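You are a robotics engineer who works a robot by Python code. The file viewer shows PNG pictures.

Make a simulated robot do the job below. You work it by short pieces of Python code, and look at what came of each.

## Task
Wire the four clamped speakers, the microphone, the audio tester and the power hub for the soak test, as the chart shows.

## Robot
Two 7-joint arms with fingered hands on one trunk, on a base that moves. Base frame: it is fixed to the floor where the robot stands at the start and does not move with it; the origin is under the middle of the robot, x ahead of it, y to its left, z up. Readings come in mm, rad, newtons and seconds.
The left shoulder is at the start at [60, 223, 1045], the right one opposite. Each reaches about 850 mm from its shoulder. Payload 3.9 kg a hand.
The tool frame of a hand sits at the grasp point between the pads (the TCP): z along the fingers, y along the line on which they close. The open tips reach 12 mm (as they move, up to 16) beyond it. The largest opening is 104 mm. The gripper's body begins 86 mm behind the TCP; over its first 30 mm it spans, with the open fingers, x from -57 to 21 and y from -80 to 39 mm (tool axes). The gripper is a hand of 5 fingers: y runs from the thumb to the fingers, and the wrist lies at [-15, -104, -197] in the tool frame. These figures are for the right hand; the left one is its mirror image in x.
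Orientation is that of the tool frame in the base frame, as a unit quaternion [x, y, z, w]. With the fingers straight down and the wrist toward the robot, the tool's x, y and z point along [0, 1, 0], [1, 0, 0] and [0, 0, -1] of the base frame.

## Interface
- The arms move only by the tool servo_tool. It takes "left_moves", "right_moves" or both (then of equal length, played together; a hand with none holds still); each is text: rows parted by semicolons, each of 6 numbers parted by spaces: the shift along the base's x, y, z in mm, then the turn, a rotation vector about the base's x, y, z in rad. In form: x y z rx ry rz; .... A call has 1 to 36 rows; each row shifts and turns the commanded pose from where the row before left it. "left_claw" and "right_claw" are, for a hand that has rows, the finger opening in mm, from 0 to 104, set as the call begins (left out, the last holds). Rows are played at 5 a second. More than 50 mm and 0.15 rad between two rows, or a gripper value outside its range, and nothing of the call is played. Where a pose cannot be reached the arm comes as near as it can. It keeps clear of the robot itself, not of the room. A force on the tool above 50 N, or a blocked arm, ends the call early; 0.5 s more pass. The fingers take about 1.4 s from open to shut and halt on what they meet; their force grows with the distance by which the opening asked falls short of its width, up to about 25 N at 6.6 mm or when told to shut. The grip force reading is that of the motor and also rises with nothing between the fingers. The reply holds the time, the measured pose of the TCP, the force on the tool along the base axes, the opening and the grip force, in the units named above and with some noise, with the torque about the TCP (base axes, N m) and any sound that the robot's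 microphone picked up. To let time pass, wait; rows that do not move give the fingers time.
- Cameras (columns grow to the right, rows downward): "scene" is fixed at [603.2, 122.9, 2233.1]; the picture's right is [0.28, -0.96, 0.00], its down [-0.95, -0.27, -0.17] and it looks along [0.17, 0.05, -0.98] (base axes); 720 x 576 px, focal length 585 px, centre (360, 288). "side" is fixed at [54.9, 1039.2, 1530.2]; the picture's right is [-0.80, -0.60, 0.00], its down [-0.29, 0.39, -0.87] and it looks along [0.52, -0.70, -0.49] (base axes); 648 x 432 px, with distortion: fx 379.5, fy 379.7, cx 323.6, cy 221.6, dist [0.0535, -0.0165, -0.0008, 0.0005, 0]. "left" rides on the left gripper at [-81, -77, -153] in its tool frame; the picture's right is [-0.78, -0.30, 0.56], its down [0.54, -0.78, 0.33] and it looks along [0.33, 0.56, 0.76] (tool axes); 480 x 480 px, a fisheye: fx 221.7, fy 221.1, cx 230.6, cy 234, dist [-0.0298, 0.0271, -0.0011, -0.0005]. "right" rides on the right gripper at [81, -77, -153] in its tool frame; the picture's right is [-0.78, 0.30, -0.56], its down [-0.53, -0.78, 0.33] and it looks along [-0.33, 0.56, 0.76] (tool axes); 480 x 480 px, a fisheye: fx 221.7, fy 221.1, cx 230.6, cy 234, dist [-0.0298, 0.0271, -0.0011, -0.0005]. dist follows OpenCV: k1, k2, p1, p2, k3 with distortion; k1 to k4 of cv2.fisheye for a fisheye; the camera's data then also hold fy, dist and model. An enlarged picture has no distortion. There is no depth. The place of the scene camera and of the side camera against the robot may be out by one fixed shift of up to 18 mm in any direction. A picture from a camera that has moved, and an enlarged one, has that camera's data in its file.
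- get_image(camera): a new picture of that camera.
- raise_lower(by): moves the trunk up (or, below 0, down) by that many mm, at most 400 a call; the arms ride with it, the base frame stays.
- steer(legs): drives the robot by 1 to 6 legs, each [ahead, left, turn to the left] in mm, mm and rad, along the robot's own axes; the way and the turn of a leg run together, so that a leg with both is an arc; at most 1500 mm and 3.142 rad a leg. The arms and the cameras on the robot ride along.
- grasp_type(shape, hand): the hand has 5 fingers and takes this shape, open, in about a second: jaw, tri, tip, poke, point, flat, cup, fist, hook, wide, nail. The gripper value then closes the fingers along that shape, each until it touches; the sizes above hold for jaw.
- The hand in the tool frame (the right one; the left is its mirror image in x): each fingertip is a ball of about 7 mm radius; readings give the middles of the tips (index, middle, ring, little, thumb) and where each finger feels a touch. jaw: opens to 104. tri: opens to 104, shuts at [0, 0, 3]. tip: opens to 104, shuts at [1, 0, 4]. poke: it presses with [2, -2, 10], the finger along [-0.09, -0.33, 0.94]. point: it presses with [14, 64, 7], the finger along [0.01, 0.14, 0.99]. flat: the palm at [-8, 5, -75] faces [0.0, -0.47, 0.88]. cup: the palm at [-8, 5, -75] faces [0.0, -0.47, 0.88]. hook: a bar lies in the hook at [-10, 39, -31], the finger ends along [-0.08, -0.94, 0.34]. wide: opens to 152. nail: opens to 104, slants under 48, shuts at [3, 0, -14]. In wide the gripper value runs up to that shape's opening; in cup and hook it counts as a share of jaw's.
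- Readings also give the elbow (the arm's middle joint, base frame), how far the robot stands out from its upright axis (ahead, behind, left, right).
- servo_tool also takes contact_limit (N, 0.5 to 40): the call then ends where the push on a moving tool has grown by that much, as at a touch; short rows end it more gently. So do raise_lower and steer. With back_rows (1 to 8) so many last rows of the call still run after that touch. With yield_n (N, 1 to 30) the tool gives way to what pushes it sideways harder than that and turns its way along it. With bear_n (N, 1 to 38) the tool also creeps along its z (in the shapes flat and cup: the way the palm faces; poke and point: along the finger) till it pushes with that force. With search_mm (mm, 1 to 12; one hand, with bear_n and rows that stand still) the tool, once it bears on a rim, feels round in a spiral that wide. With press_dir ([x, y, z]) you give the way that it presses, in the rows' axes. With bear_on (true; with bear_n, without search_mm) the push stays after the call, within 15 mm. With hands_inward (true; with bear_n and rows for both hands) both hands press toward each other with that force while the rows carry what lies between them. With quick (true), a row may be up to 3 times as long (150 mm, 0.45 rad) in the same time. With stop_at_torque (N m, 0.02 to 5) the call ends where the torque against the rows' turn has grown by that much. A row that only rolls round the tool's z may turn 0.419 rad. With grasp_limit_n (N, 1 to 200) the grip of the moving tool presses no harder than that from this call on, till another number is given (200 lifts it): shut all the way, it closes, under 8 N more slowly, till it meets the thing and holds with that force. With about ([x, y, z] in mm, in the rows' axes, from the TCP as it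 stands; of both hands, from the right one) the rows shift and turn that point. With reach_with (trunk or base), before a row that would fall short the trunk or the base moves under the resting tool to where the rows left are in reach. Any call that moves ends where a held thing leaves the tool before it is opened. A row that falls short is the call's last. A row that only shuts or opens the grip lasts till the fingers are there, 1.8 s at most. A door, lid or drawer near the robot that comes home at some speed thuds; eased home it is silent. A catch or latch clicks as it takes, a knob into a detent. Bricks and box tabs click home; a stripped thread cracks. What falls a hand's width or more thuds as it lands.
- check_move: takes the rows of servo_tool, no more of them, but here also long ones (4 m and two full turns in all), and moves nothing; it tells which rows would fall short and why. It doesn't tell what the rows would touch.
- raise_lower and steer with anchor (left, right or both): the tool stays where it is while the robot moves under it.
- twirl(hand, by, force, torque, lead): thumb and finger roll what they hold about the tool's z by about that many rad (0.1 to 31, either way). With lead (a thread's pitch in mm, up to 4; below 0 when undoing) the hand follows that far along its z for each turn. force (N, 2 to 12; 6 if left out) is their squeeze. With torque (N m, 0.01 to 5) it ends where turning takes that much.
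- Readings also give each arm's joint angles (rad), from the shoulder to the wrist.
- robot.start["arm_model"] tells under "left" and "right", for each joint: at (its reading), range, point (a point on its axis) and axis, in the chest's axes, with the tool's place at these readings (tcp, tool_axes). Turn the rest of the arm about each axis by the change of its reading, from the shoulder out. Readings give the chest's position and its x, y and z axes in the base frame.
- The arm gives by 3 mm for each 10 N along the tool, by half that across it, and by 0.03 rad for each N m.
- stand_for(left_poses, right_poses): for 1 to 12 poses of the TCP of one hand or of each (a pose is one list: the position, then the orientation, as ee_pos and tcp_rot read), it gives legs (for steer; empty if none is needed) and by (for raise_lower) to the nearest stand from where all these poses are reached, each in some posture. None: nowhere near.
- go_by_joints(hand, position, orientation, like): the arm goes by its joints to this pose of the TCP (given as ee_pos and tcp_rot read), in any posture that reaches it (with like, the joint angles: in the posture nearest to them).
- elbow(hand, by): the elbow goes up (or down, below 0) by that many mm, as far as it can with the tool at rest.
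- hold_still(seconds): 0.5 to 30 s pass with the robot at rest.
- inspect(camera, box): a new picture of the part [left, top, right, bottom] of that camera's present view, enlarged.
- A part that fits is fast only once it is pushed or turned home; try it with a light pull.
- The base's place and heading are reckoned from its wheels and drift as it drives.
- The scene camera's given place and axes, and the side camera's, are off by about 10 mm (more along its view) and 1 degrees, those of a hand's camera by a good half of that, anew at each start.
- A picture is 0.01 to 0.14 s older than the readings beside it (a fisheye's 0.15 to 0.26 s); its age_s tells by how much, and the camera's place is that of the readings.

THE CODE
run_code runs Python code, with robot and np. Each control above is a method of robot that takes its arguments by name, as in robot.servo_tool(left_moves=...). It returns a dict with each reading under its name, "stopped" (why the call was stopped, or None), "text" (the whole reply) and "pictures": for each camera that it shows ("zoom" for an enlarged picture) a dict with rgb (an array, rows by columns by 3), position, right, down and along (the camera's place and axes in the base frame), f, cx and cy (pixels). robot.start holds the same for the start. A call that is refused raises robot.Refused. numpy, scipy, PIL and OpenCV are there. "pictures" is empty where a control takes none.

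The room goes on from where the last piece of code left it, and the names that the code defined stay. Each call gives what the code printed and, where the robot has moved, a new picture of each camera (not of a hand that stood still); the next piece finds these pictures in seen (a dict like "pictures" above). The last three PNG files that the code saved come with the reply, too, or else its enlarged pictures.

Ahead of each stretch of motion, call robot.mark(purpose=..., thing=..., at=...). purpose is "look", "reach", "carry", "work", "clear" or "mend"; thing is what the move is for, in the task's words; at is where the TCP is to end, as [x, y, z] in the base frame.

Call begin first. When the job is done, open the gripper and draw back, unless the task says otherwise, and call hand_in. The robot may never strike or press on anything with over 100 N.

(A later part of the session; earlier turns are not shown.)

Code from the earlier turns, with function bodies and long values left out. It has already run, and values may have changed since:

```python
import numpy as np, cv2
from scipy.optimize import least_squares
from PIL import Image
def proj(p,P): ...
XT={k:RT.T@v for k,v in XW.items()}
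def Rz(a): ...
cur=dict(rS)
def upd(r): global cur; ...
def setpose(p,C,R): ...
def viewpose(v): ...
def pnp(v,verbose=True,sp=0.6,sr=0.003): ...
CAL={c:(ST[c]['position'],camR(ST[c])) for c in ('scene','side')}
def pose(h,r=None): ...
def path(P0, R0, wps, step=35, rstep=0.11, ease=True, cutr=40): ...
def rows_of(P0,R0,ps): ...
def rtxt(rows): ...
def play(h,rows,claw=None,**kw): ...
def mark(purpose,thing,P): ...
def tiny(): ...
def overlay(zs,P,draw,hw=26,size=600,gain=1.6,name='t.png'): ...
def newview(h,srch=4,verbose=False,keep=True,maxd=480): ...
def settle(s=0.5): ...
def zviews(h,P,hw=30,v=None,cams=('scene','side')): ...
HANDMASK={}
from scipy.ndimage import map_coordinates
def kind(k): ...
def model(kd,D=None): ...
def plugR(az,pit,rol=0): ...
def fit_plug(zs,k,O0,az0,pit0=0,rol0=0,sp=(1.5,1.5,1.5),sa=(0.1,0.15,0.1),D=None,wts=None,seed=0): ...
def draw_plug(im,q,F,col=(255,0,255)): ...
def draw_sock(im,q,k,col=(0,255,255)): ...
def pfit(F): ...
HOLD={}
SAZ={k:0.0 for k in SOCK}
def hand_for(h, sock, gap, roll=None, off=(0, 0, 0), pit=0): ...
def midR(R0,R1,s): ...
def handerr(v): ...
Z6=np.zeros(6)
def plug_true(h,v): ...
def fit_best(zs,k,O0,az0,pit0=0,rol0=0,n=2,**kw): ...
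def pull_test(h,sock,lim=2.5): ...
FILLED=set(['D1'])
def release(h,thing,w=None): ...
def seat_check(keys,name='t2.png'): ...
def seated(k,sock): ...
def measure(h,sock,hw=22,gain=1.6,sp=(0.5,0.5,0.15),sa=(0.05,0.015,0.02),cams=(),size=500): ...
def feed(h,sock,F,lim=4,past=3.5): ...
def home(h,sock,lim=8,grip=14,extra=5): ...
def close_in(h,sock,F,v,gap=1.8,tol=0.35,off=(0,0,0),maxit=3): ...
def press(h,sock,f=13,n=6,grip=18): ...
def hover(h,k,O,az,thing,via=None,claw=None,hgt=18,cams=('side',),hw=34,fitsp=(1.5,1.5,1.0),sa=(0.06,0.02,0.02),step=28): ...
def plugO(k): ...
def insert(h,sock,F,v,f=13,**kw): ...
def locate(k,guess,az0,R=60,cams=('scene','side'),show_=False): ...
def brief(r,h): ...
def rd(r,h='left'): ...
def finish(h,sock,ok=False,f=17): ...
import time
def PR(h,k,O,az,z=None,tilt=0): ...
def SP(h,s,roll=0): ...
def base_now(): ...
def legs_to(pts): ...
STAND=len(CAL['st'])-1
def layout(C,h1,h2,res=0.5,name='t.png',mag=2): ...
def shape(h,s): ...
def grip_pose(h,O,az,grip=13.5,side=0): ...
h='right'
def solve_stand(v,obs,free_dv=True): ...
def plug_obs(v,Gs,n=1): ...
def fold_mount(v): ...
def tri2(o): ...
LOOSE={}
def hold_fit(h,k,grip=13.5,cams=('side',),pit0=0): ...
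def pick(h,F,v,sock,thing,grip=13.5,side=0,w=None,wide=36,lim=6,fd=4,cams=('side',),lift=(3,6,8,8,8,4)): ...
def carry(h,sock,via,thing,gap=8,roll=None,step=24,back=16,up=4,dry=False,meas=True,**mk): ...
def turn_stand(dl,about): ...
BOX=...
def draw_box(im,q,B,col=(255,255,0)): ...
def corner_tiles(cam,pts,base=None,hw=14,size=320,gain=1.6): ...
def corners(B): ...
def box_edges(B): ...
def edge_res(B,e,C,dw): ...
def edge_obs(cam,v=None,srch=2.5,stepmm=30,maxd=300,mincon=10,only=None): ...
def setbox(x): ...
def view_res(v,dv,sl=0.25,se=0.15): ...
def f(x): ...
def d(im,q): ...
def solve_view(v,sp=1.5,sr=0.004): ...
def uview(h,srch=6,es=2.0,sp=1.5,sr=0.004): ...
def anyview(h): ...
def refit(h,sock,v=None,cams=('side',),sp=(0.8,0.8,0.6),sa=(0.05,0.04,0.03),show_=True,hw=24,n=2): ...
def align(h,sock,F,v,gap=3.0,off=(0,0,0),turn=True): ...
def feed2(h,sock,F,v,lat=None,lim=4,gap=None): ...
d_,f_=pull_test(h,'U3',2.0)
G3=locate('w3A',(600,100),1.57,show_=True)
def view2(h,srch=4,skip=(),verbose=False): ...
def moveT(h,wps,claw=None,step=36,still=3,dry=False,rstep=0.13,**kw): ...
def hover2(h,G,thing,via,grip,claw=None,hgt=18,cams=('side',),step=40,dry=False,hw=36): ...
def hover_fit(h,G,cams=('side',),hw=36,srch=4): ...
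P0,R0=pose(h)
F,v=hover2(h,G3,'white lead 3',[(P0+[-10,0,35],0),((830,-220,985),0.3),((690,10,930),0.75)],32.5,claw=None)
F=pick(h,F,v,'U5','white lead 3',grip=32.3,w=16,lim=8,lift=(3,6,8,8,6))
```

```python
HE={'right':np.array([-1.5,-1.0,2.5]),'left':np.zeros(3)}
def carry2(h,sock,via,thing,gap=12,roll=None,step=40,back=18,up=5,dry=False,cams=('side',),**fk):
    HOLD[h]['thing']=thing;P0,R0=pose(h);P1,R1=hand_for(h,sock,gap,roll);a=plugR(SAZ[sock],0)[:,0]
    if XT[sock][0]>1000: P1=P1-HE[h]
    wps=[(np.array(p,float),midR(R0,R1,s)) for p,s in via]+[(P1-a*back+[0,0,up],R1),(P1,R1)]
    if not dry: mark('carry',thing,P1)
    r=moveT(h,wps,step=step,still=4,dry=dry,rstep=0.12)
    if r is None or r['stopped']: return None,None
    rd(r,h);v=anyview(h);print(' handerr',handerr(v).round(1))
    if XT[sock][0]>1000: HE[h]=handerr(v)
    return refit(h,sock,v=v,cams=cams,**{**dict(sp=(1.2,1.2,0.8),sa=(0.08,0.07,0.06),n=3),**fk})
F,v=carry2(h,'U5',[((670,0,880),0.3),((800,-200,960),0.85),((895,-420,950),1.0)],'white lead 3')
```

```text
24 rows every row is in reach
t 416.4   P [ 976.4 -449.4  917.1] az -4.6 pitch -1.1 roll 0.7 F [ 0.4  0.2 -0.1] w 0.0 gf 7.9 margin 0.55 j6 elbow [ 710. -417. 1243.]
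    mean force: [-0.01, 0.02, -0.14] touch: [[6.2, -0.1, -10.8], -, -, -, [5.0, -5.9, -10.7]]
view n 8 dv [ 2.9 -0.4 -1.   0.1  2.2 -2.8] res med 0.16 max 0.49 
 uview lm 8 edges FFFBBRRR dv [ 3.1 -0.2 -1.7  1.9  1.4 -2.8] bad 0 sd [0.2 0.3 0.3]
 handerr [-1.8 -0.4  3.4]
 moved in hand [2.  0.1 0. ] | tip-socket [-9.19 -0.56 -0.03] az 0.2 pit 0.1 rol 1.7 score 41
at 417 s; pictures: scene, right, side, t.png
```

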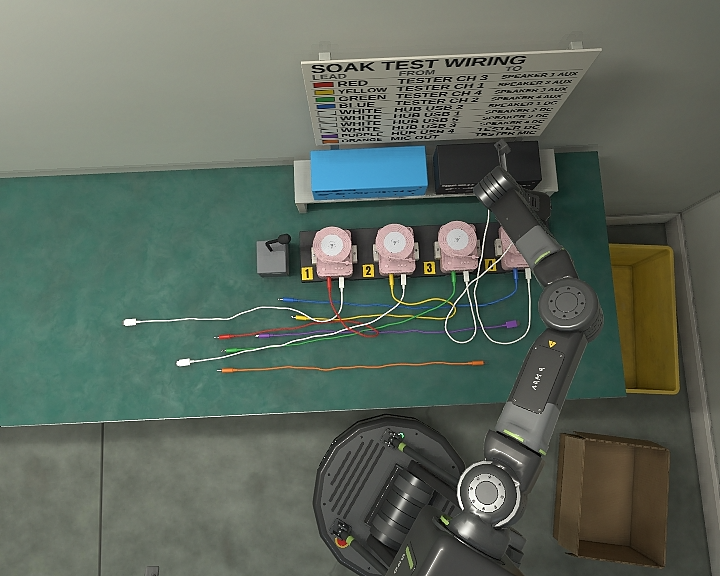

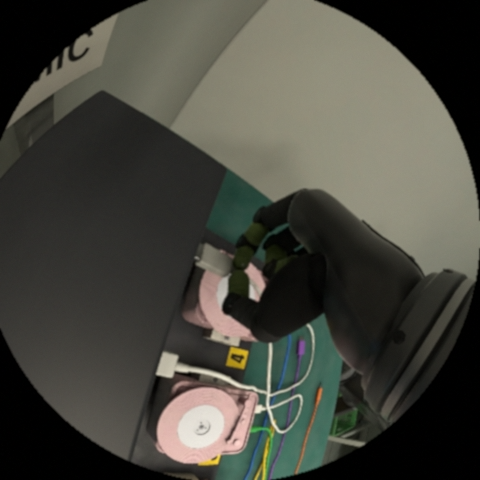

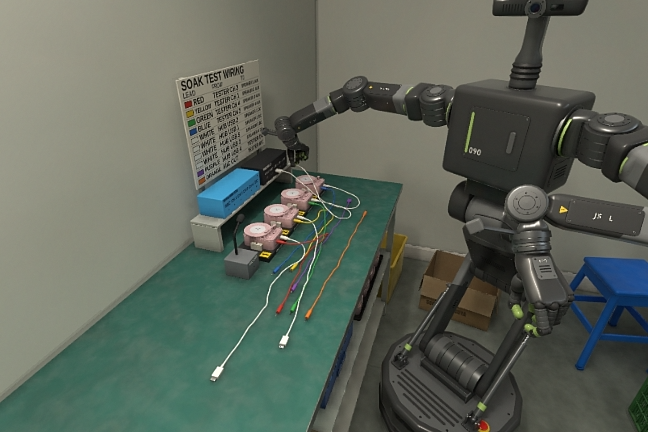

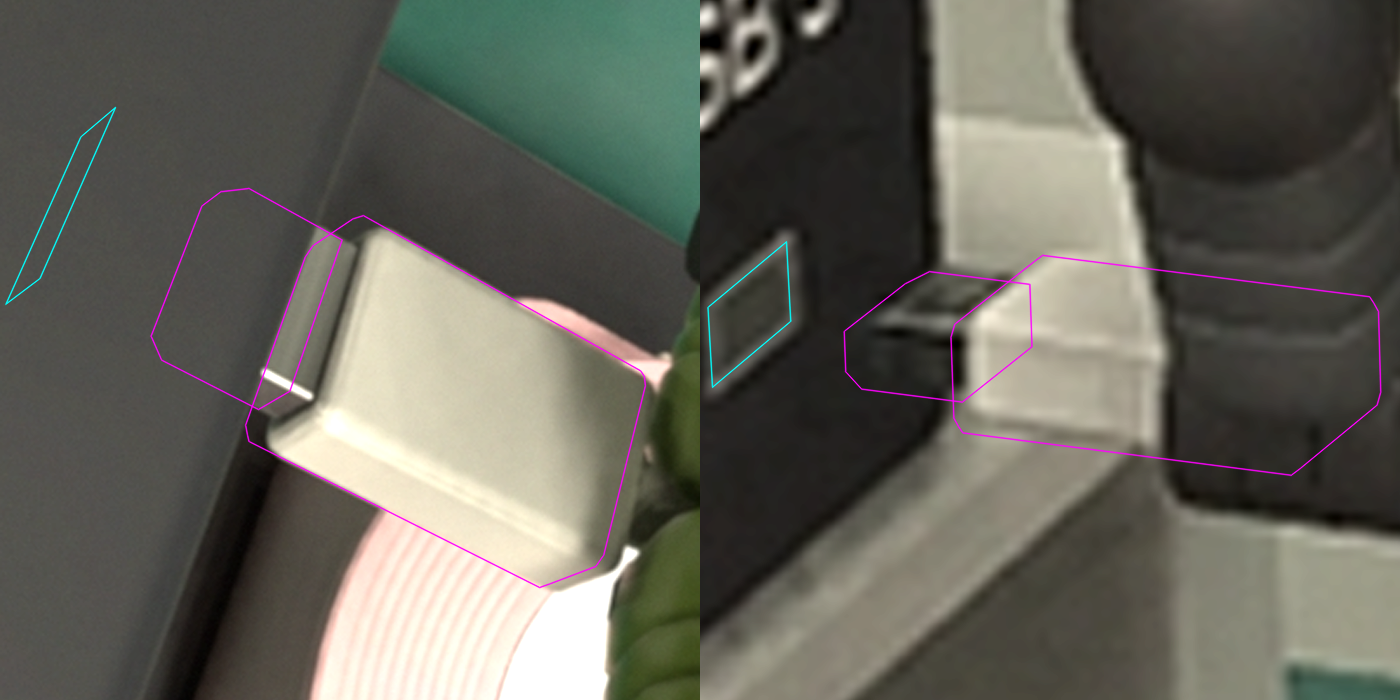

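```python
import inspect as _i
c=fit_plug.__code__;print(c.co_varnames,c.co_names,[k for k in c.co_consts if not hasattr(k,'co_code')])
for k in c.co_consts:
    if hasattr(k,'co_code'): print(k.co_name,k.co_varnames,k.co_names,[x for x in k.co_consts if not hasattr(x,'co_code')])
m=model('A');print(type(m),[np.shape(x) for x in m]);print(np.round(m[0],1)[:40])
N=plug_true(h,v);v,zs=zviews(h,N['O'],cams=('side',),v=v,hw=36)
F=fit_best(zs[:1],'w3A',N['O'],N['az'],N['pit'],N['rol'],n=3,sp=(1.2,1.2,0.8),sa=(0.08,0.05,0.04),piv=33);pfit(F);print(F['tip']-XT['U5'],F['tip']-N['tip'])
def d(im,q): draw_plug(im,q,F);draw_sock(im,q,'U5')
overlay(zs,F['O']-F['R'][:,0]*0,d,hw=26,gain=1.3,size=800);
```

```text
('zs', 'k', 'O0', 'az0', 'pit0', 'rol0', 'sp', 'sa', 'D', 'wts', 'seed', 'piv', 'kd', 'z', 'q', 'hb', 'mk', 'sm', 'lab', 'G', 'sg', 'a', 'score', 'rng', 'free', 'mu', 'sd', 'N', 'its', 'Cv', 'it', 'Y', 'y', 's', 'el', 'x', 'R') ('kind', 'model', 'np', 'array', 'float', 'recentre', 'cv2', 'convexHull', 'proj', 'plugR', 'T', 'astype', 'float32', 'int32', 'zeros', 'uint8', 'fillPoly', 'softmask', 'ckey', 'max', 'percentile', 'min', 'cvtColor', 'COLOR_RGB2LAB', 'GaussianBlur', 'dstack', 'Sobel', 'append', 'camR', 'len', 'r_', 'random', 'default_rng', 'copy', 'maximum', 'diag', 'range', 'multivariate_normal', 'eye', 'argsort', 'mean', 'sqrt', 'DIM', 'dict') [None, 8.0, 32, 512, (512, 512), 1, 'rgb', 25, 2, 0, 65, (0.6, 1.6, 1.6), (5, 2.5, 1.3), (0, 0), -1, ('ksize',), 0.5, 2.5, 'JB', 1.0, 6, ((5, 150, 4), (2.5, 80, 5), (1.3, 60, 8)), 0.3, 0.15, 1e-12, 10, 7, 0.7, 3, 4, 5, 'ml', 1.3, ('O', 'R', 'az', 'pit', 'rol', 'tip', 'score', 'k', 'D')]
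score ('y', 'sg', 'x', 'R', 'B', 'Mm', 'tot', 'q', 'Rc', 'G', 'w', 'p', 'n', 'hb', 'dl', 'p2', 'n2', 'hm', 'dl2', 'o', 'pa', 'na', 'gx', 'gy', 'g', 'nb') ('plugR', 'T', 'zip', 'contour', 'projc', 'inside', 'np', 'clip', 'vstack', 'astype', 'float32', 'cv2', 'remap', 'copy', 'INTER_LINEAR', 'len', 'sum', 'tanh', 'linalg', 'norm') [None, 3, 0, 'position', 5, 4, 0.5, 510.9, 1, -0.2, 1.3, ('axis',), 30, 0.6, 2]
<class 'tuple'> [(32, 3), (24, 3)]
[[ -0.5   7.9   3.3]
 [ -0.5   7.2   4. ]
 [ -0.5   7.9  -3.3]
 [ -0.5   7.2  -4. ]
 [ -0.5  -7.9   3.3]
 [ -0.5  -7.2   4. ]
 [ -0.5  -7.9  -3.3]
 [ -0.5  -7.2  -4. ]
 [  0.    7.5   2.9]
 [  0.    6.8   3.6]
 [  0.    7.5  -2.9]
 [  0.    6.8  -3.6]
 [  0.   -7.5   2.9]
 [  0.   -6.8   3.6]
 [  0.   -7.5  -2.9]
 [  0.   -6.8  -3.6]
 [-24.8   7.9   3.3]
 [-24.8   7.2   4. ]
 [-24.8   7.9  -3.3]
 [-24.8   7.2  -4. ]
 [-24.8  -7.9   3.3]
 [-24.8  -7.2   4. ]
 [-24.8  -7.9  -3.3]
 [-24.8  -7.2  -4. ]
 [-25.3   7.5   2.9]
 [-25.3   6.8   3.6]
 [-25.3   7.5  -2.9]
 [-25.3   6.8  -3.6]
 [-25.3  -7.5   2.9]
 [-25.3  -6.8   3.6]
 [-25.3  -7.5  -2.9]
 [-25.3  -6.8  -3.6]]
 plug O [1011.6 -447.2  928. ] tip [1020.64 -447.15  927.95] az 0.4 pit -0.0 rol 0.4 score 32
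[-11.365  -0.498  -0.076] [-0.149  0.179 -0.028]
at 417 s; pictures: t.png
```

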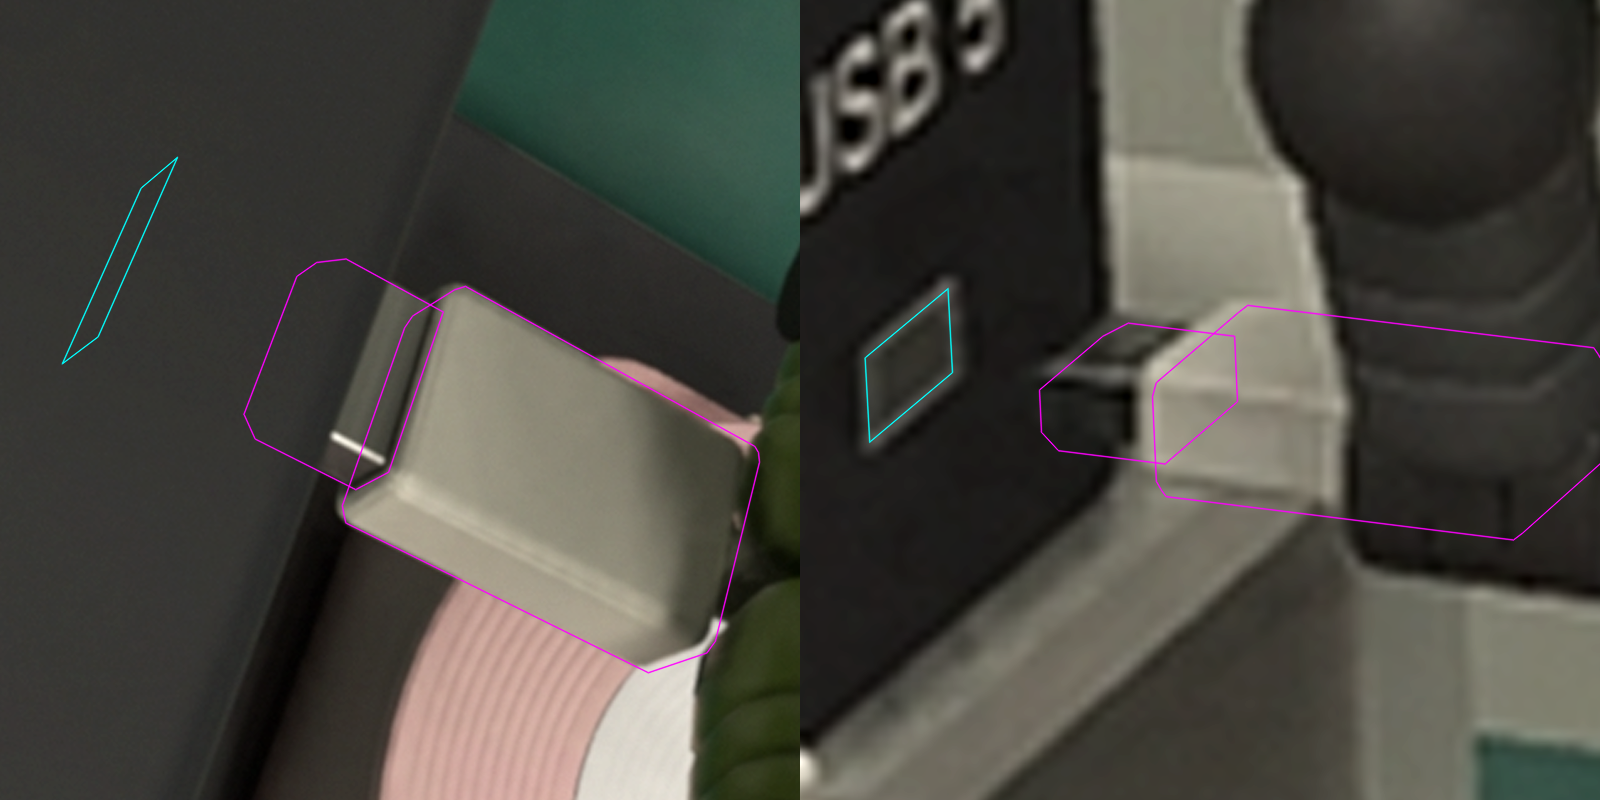

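```python
def hidden_by_box(C,P):
    for B in BOX.values():
        s=(B['zt']-P[2])/(C[2]-P[2]);Q=P+s*(C-P)
        if 0<s<1 and Q[0]>B['X0']-0.3 and Q[0]<B['X1'] and B['Yr']-1<Q[1]<B['Yl']+1: return True
    return False
def sil_samples(z,O,R,kd,stepmm=1.2):
    parts=model(kd);hulls=[];out=[]
    for M_ in parts:
        uv=proj(z,O+M_@R.T);idx=cv2.convexHull(uv.astype(np.float32),returnPoints=False).ravel();hulls.append((uv,idx))
    ppm=z['f']/((O-z['position'])@z['along'])
    for pi,(M_,(uv,idx)) in enumerate(zip(parts,hulls)):
        cen=uv[idx].mean(0);ouv,oidx=hulls[1-pi];oh=ouv[oidx].astype(np.float32)
        for i,j in zip(idx,np.roll(idx,-1)):
            t=uv[j]-uv[i];L_=np.linalg.norm(t)
            if L_<0.25*ppm: continue
            n=np.array([t[1],-t[0]])/L_;n*=np.sign(n@(uv[i]-cen));m=max(1,int(L_/ppm/stepmm))
            for s in (np.arange(m)+0.5)/m:
                p=uv[i]+s*t;ins=cv2.pointPolygonTest(oh,(float(p[0]),float(p[1])),True)>-0.2*ppm
                if ins and pi==1: continue
                out.append((pi,M_[i]+s*(M_[j]-M_[i]),p,n,min(1,L_/ppm/stepmm)*(0.5 if ins else 1)))
    return out,ppm
def refine(zs,F,N,h,sp=(1.2,1.2,1.0),sa=(0.08,0.07,0.06),back_side=9,srchs=(1.6,0.9,0.5),rol_fix=None):
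    kd=kind(F['k']);piv=abs(HOLD[h]['o'][0])-3.5;x=np.r_[F['O']-F['R'][:,0]*piv,F['az'],F['pit'],F['rol']];x0=np.r_[N['O']-N['R'][:,0]*piv,N['az'],N['pit'],N['rol']]
    sg=np.r_[sp,sa];labs=[cv2.GaussianBlur(cv2.cvtColor(z['rgb'],cv2.COLOR_RGB2LAB).astype(np.float32),(0,0),0.8) for z in zs]
    def PR_(x): R=plugR(*x[3:]);return x[:3]+R[:,0]*piv,R
    for sr in srchs:
        O,R=PR_(x);cor=[]
        for zi,z in enumerate(zs):
            sm,ppm=sil_samples(z,O,R,kd);far=np.linalg.norm(O-z['position'])>600
            for pi,pl,p,n,w in sm:
                P=O+R@pl
                if far and pl[0]<-back_side: continue
                if not far and hidden_by_box(z['position'],P): continue
                if pl[0]<-24.5 and np.hypot(pl[1],pl[2])<4 : continue
                ts=np.arange(-sr-0.5,sr+0.501,0.05);k=7 if far else 3;tt=np.array([-n[1],n[0]])
                U=p+ts[:,None,None]*ppm*n+np.array([-0.4,0,0.4])[None,:,None]*ppm*tt
                I=np.stack([map_coordinates(labs[zi][...,c],[U[...,1].ravel(),U[...,0].ravel()],order=1) for c in range(3)],-1).reshape(len(ts),3,3).mean(1)
                g=np.linalg.norm((I[2*k:]-I[:-2*k])*[1,1.6,1.6],axis=1);tm=ts[k:-k];gs=g*np.exp(-0.5*(tm/sr)**2);j=np.argmax(gs)
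                while 0<j<len(g)-1 and max(g[j-1],g[j+1])>g[j]: j+=1 if g[j+1]>g[j-1] else -1
                if j==0 or j==len(g)-1 or g[j]<6: continue
                cor.append((zi,pl,p+tm[j]*ppm*n,n/ppm,np.sqrt(w*min(1,g[j]/30))*(0.6 if pi else 1)/(0.35 if far else 0.25)))
        def f(x):
            O,R=PR_(x);o=[]
            for zi,z in enumerate(zs):
                c=[q for q in cor if q[0]==zi]
                if c: o+=list(((proj(z,O+np.array([q[1] for q in c])@R.T)-np.array([q[2] for q in c]))*np.array([q[3] for q in c])).sum(1)*np.array([q[4] for q in c]))
            return np.r_[o,(x-x0)/sg]
        s=least_squares(f,x,loss='cauchy',f_scale=1.2,x_scale=[1,1,1,.03,.03,.03]);x=s.x
    O,R=PR_(x);G=dict(F);G.update(O=O,R=R,az=x[3],pit=x[4],rol=x[5],tip=O+R[:,0]*F['D']['ml'])
    rr=np.abs(s.fun[:-6]);zi=np.array(sorted(q[0] for q in cor));G['inl']=[(int((rr[zi==i]<1).sum()),int((zi==i).sum())) for i in range(len(zs))];return G
def refit(h,sock,v=None,cams=('side',),sp=(0.8,0.8,0.6),sa=(0.05,0.04,0.03),show_=True,hw=26,n=2,back_side=9):
    v=anyview(h) if v is None else v;N=plug_true(h,v)
    v,zs=zviews(h,N['O'],cams=cams,v=v,hw=36)
    F=fit_best(zs[:1],N['k'],N['O'],N['az'],N['pit'],N['rol'],n=n,sp=sp,sa=sa,D=N['D'],piv=abs(HOLD[h]['o'][0])-3.5)
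    F=refine(zs,F,N,h,sp=sp,sa=sa,back_side=back_side)
    print(' moved in hand',(F['tip']-N['tip']).round(1),'| tip-socket',(F['tip']-XT[sock]).round(2),'az %.1f pit %.1f rol %.1f'%tuple(np.degrees([F['az'],F['pit'],F['rol']])),'score %.0f'%F['score'],F['inl'])
    if show_:
        def d(im,q): draw_plug(im,q,F);draw_sock(im,q,sock)
        overlay(zs,F['O']-F['R'][:,0]*2,d,hw=hw,gain=1.5,size=700)
    return F,v
F,v=refit(h,'U5',v=v,sp=(1.2,1.2,1.0),sa=(0.08,0.07,0.06))
```

```text
moved in hand [-2.1 -0.9 -1.6] | tip-socket [-13.34  -1.55  -1.62] az -1.3 pit -1.7 rol -0.8 score 33 [(44, 56), (7, 7)]
at 417 s; pictures: t.png
```

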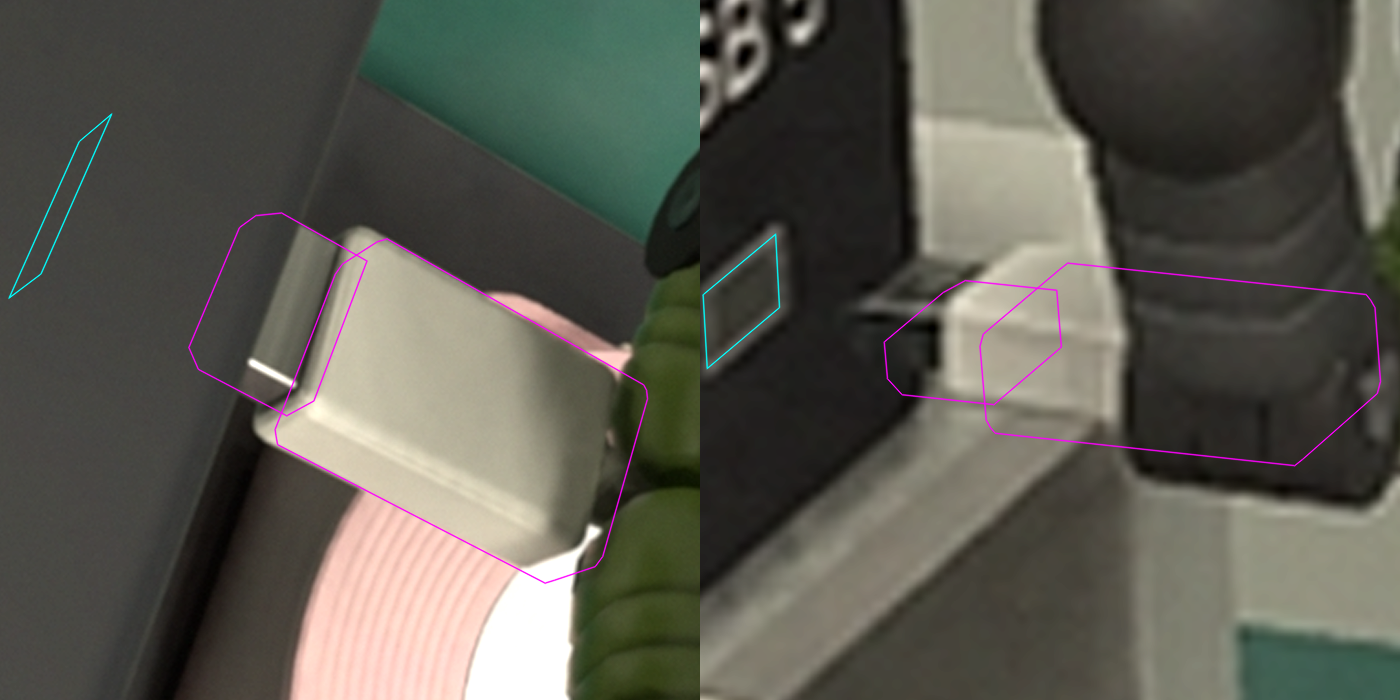

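```python
src=_i.getsource(refine).replace("G['inl']=","G['q']=sum((c[4]*(0.35 if c[0] else 0.25))**2*np.exp(-0.5*(r/c[4]/(0.3 if c[0] else 0.2))**2) for c,r in zip(sorted(cor,key=lambda q:q[0]),rr))-0.5*np.sum(s.fun[-6:]**2);G['inl']=")
exec(src)
def multi_refine(zs,N,h,sp,sa,back_side=9,extra=()):
    ry=zs[0]['position']-N['O'];ry/=np.linalg.norm(ry);ax=N['R'][:,0];piv=abs(HOLD[h]['o'][0])-3.5;outs=[]
    for B in (N,)+tuple(extra):
        for t,s in ((0,0),(1.5,0),(-1.5,0),(0,1.2),(0,-1.2),(1.5,1.2),(3,0)):
            if B is not N and s<0: continue
            G=dict(B);G['O']=B['O']+ry*t+ax*s
            outs.append(refine(zs,G,N,h,sp=sp,sa=sa,back_side=back_side))
    outs.sort(key=lambda G:-G['q']);print('  q',[(round(float(G['q']),1),(G['tip']-outs[0]['tip']).round(1).tolist()) for G in outs[:4]]);return outs[0]
def refit(h,sock,v=None,cams=('side',),sp=(0.8,0.8,0.6),sa=(0.05,0.04,0.03),show_=True,hw=26,n=2,back_side=9):
    v=anyview(h) if v is None else v;N=plug_true(h,v)
    v,zs=zviews(h,N['O'],cams=cams,v=v,hw=36)
    F=fit_best(zs[:1],N['k'],N['O'],N['az'],N['pit'],N['rol'],n=n,sp=sp,sa=sa,D=N['D'],piv=abs(HOLD[h]['o'][0])-3.5)
    F=multi_refine(zs,N,h,sp,sa,back_side,extra=(F,))
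    print(' moved in hand',(F['tip']-N['tip']).round(1),'| tip-socket',(F['tip']-XT[sock]).round(2),'az %.1f pit %.1f rol %.1f'%tuple(np.degrees([F['az'],F['pit'],F['rol']])),F['inl'])
    if show_:
        def d(im,q): draw_plug(im,q,F);draw_sock(im,q,sock)
        overlay(zs,F['O']-F['R'][:,0]*2,d,hw=hw,gain=1.5,size=700)
    return F,v
t0=time.time();F,v=refit(h,'U5',v=v,sp=(1.2,1.2,1.0),sa=(0.08,0.07,0.06));print(time.time()-t0)
```

```text
q [(37.5, [0.0, 0.0, 0.0]), (37.5, [0.0, -0.0, -0.0]), (37.2, [0.0, 0.0, 0.0]), (37.0, [0.0, -0.1, -0.0])]
 moved in hand [1.1 0.8 1.6] | tip-socket [-10.13   0.09   1.54] az 1.0 pit 2.0 rol 4.6 [(52, 53), (23, 26)]
6.6264870166778564
at 417 s; pictures: t.png
```

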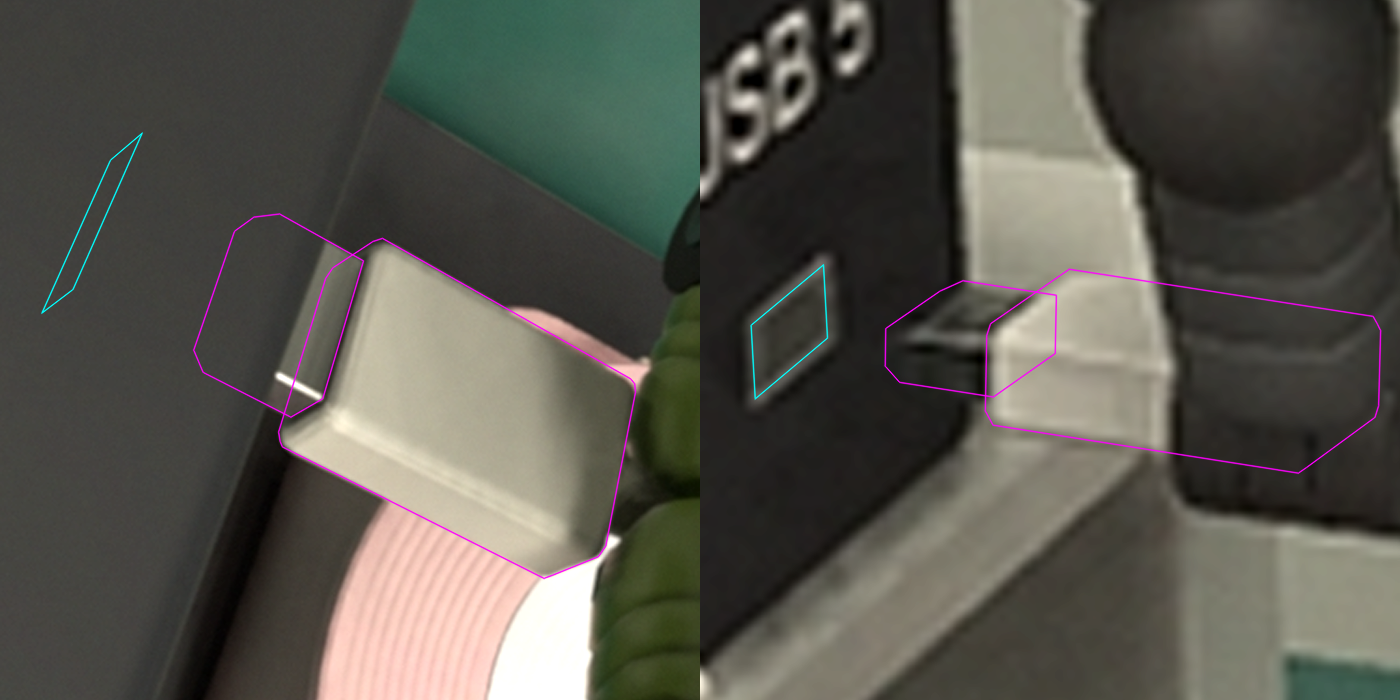

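```python
def insert2(h,sock,F,v,f=15,gap=3.5,back_side=9,tol=1.0,n=13,cams=('side',),mind=1.2):
    G=dict(F)
    if kind(F['k']) in 'AC': G['rol']=F['rol']*0.7
    align(h,sock,G,v,gap=gap);a=plugR(SAZ[sock],0)[:,0]
    F,v=refit(h,sock,sp=(0.6,0.6,0.6),sa=(0.03,0.03,0.03),back_side=back_side,cams=cams)
    e=F['tip']-XT[sock];lat=e-a*(e@a)
    if np.abs(lat).max()>tol:
        align(h,sock,F,v,gap=gap-1,turn=False);F,v=refit(h,sock,sp=(0.6,0.6,0.6),sa=(0.03,0.03,0.03),back_side=back_side,cams=cams)
        e=F['tip']-XT[sock];lat=e-a*(e@a)
        if np.abs(lat).max()>tol+0.4: print('OFF LINE');return False,F,v
    Image.open('t.png').save('t2.png')
    dep,sn=feed2(h,sock,F,v)
    if dep<mind:
        settle();F,v=refit(h,sock,sp=(1.5,0.8,0.6),back_side=back_side,cams=cams);print('NOT IN?');return False,F,v
    ok=press(h,sock,f,n=n,grip=25) or sn
    if not ok: ok=press(h,sock,f+3,n=6,grip=25)
    if not ok: print('NO SNAP');F,v=refit(h,sock,sp=(2.5,1,1),back_side=back_side,cams=cams);return False,F,v
    d,f_=pull_test(h,sock,1.5)
    if d<-6.5 or f_<0.8: print('PULL DOUBTFUL');F,v=refit(h,sock,sp=(2.5,1,1),back_side=back_side,cams=cams);return False,F,v
    FILLED.add(sock);return True,F,v
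ok,F,v=insert2(h,'U5',F,v);print(ok)
```

```text
t 417.9   P [ 982.6 -449.8  915.4] az -5.4 pitch -2.6 roll 3.9 F [-0.5 -0.3  0.5] w 0.0 gf 7.7 margin 0.50 j6 elbow [ 714. -394. 1231.]
view n 7 dv [ 2.1 -0.2 -0.3 -0.9  2.7 -5.9] res med 0.15 max 0.23 
 uview lm 7 edges FFFFBBBRRR dv [ 3.1 -0.8 -0.6 -1.8  0.8 -3.2] bad 0 sd [0.2 0.4 0.3]
  q [(22.1, [0.0, 0.0, 0.0]), (22.1, [0.0, 0.1, -0.0]), (20.7, [0.1, 0.0, -0.2]), (20.6, [0.1, -0.0, -0.3])]
 moved in hand [ 0.3  0.5 -0.7] | tip-socket [-3.46  0.15 -0.83] az 1.1 pit -1.6 rol -0.1 [(26, 27), (16, 18)]
t 420.3 stopped in row 10 (right hand): the force on the tool change  P [ 987.3 -450.1  915.8] az -5.2 pitch -2.7 roll 3.9 F [-1.5  0.   0.2] w 0.0 gf 7.9 margin 0.51 j6 elbow [ 720. -389. 1228.]
    touch: [[5.3, -0.4, -9.5], -, -, -, [5.7, -4.4, -11.0]]
depth by hand 1.2
t 423.1  heard: snap  P [ 996.2 -448.4  917.7] az -5.5 pitch -2.7 roll 3.8 F [-12.8   1.2   0.1] w 0.0 gf 25.1 margin 0.52 j6 elbow [ 726. -374. 1220.]
    mean force: [-8.01, -2.13, -0.23] touch: [[2.8, 1.4, -9.7], -, -, -, [3.1, -4.9, -8.8]]
to home -1.2
t 424.6   P [ 996.  -448.8  915.8] az -5.5 pitch -2.4 roll 3.9 F [ 4.2 -1.3  0.8] w 0.0 gf 25.0 margin 0.51 j6 elbow [ 722. -384. 1223.]
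    mean force: [-0.47, 0.19, 0.58] touch: [[3.0, -0.2, -10.2], -, -, -, [3.2, -4.3, -8.8]]
pull: moved -0.2 force 4.2
True
at 425 s; pictures: scene, right, side, t.png, t2.png
```

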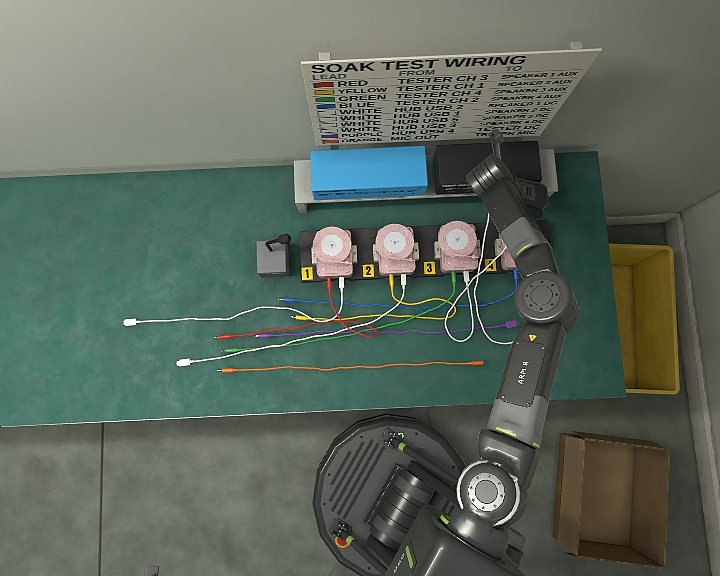

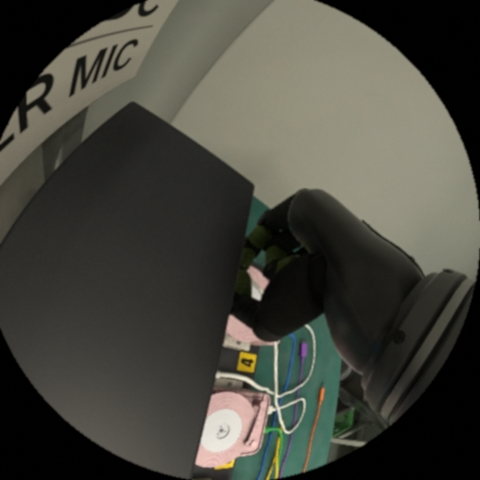

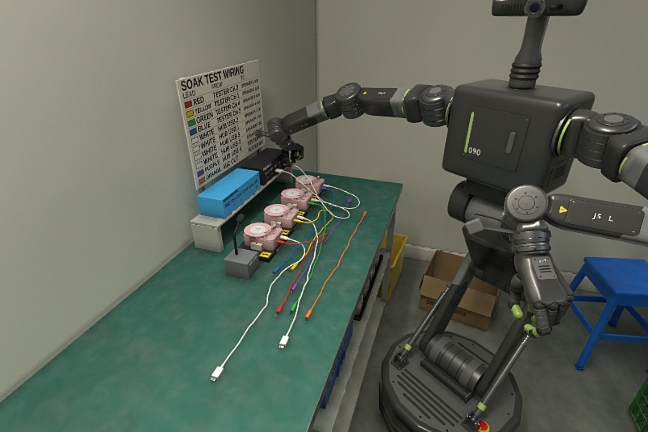

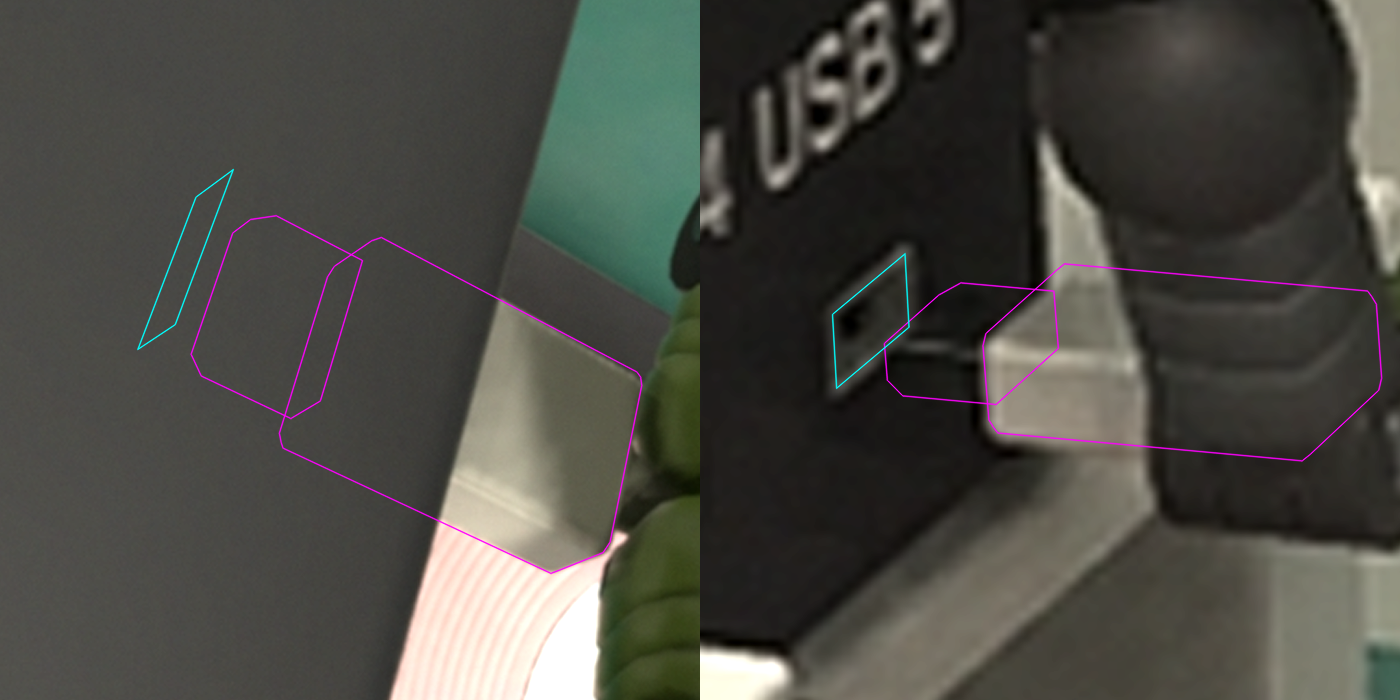

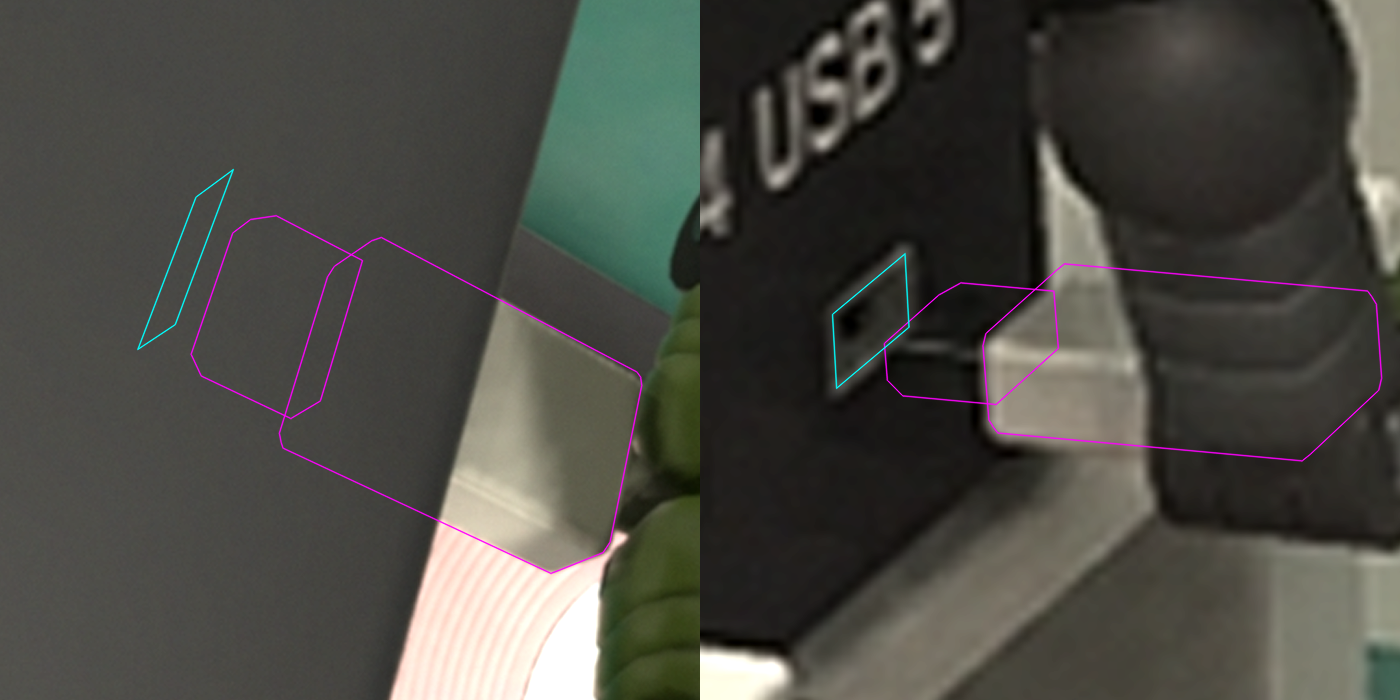

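```python
release(h,'white lead 3',w=16)
def drive(tgt,via=()):
    global STAND
    legs=legs_to(list(via)+[tgt]);r=upd(robot.steer(legs=legs));odo=base_now()
    xb,yb,hb=cur['robot x, y, heading'];th=tgt[2]-hb;t=np.array(tgt[:2])-(Rz(th)@[xb,yb,0])[:2]
    CAL['st'].append(np.r_[t,th] if not r['stopped'] else CAL['st'][-1].copy());STAND=len(CAL['st'])-1
    print('drive',r['stopped'],'odometry says',odo.round(3),'taken',base_now().round(3));return r
def pre_drive(P,R,tgt):
    b=base_now();D=Rz(b[2]-tgt[2]);return np.r_[b[:2],0]+D@(np.array(P,float)-np.r_[tgt[:2],0]),D@R
G2=locate('w2A',(672,365),1.57);LOOSE['w2A']=G2
S3=(233,30,1.2)
Pn,Rp=grip_pose(h,G2['O'],G2['az'],32.3);Pq,Rq=pre_drive(Pn+[0,0,95],Rp,S3);print(Pq)
P0,R0=pose(h);mark('reach','white lead 2',Pn)
r=moveT(h,[(P0+[-10,0,35],R0),(np.array([850,-230,990.]),midR(R0,Rq,0.4)),(Pq,Rq)],step=42,still=0)
if r is not None and not r['stopped']:
    drive(S3)
    v=view2(h,srch=10);print(handerr(v));tiny()
```

```text
t 425.5   P [ 993.8 -448.1  918.1] az -5.4 pitch -2.6 roll 3.8 F [-0.   0.9 -0.5] w 18.2 gf 0.1 margin 0.51 j6 elbow [ 722. -384. 1223.]
 plug O [674.4 377.2 805.3] tip [673.66 386.17 805.34] az 94.6 pit 0.3 rol -2.6 score 93
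[729.535  70.501 887.7  ]
18 rows every row is in reach
t 430.3   P [730.2  68.3 887.3] az 81.9 pitch -0.3 roll 0.4 F [ 0.2 -0.7 -0.4] w 16.1 gf 0.1 margin 0.32 j6 elbow [ 733. -201. 1173.]
drive None odometry says [233.419  25.456   1.201] taken [233.   30.    1.2]
no landmarks
no landmarks
view: no landmarks
orL [ 0.3  2.6 -0. ] 38; w2A [0.8 1.3 0. ] 50; w1A [1.8 0.4 0. ] 41; 
pnp n 3 dv [ 0.56  0.3  -1.37] [-0.001  0.001 -0.009] res {'PorL': 0.1, 'Pw2A': 0.04, 'Pw1A': 0.07}
[-0.809 -0.517  1.44 ]
at 432 s; pictures: scene, right, left, side, t.png
```

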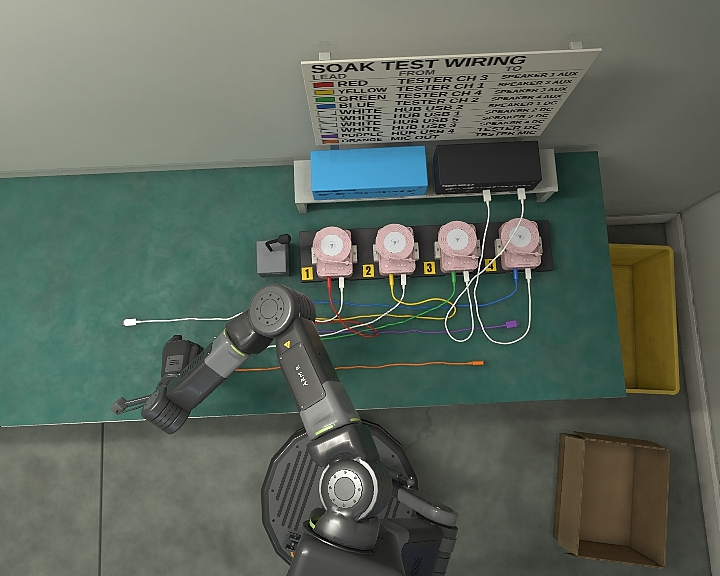

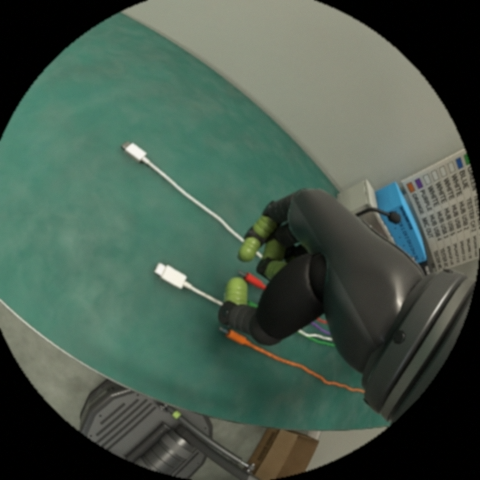

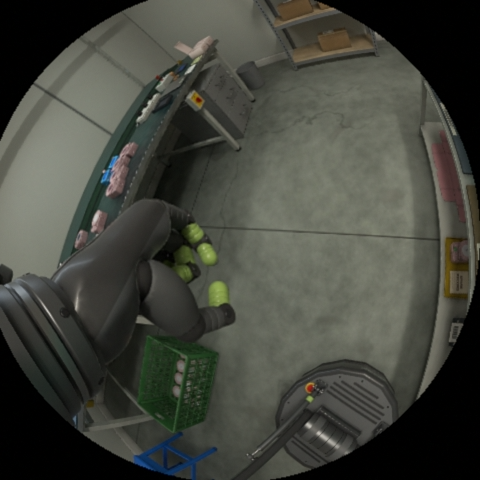

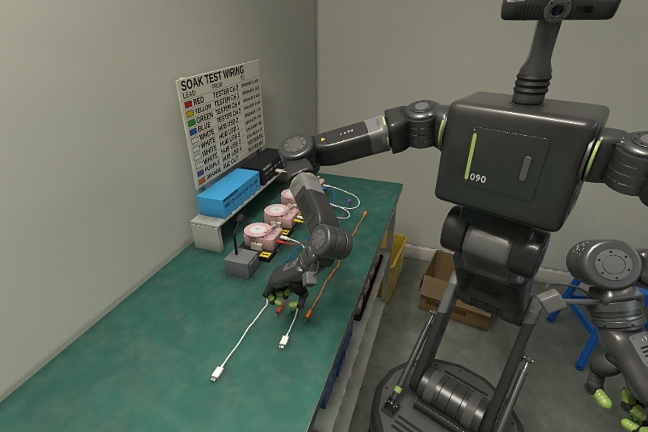

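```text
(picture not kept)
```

```python
F,v=hover2(h,G2,'white lead 2',[],32.3,step=24)
if F is not None and np.linalg.norm(F['O']-G2['O'])<2.5:
    Image.open('t.png').save('t2.png')
    F=pick(h,F,v,'U1','white lead 2',grip=32.3,w=16,lim=8,lift=(3,6,8,8,6))
```

```text
5 rows every row is in reach
t 434.1   P [680.6 342.7 809.7] az 94.5 pitch 0.2 roll -0.1 F [ 0.5  0.8 -0.4] w 16.1 gf 0.1 margin 0.34 j5 elbow [ 724.   89. 1140.]
no landmarks
no landmarks
view: no landmarks
orL [-1.1  0.4 -0. ] 9; w2A [-1.   1.1  0. ] 40; w1A [-1.5 -2.  -0. ] 37; 
pnp n 3 dv [ 1.29  0.94 -0.62] [ 0.008 -0.004 -0.002] res {'PorL': 0.23, 'Pw2A': 0.74, 'Pw1A': 0.22}
 plug O [674.  377.9 806. ] tip [673.36 386.89 805.98] az 94.2 pit 0.1 rol 0.4 score 79
 expected [674.4 377.2 805.3] handerr [ 0.4 -0.1  0.8]
t 435.5   P [676.3 343.1 798.1] az 94.4 pitch -0.2 roll -0.1 F [ 0.6 -0.4 -0.3] w 16.1 gf 0.0 margin 0.33 j5 elbow [ 716.   89. 1131.]
t 436.9   P [676.6 343.6 792.5] az 94.3 pitch 0.0 roll 0.0 F [-0.2 -1.3  3.6] w 16.7 gf 0.1 margin 0.32 j5 elbow [ 718.   93. 1128.]
    mean force: [0.0, -0.51, 1.18] touch: [[5.9, 15.8, -6.6], -, -, -, [2.6, -15.3, -7.0]]
t 438.7   P [676.9 343.1 792.6] az 94.3 pitch -0.1 roll -0.1 F [ 0.5 -0.7  2.5] w 2.1 gf 4.7 margin 0.33 j5 elbow [ 718.   93. 1128.]
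    mean force: [1.08, 0.16, 3.15] touch: [[5.6, 3.7, -9.9], -, -, -, [2.8, -4.1, -12.9]]
t 440.4   P [676.4 344.3 822.5] az 94.3 pitch -0.1 roll -0.1 F [0.1 0.2 0. ] w 1.8 gf 4.9 margin 0.36 j5 elbow [ 724.   87. 1147.]
    mean force: [-0.49, -0.13, -0.29] touch: [[3.8, 1.2, -11.9], -, -, -, [2.6, -3.4, -13.1]]
no landmarks
no landmarks
view: no landmarks
orL [-0.6  2.4 -0. ] 6; w1A [-0.8 -1.7 -0. ] 38; 
pnp n 2 dv [ 0.58 -0.13 -2.25] [ 0.002  0.001 -0.005] res {'PorL': 0.08, 'Pw1A': 0.07}
 plug O [666.8 377.7 834.3] tip [665.11 386.52 834.14] az 100.6 pit -0.7 rol 3.1 score 81
 hold [ 35.9  -6.2 -10. ] [ 6.  -0.7  3.1]
at 440 s; pictures: scene, right, side, t2.png, t.png
```

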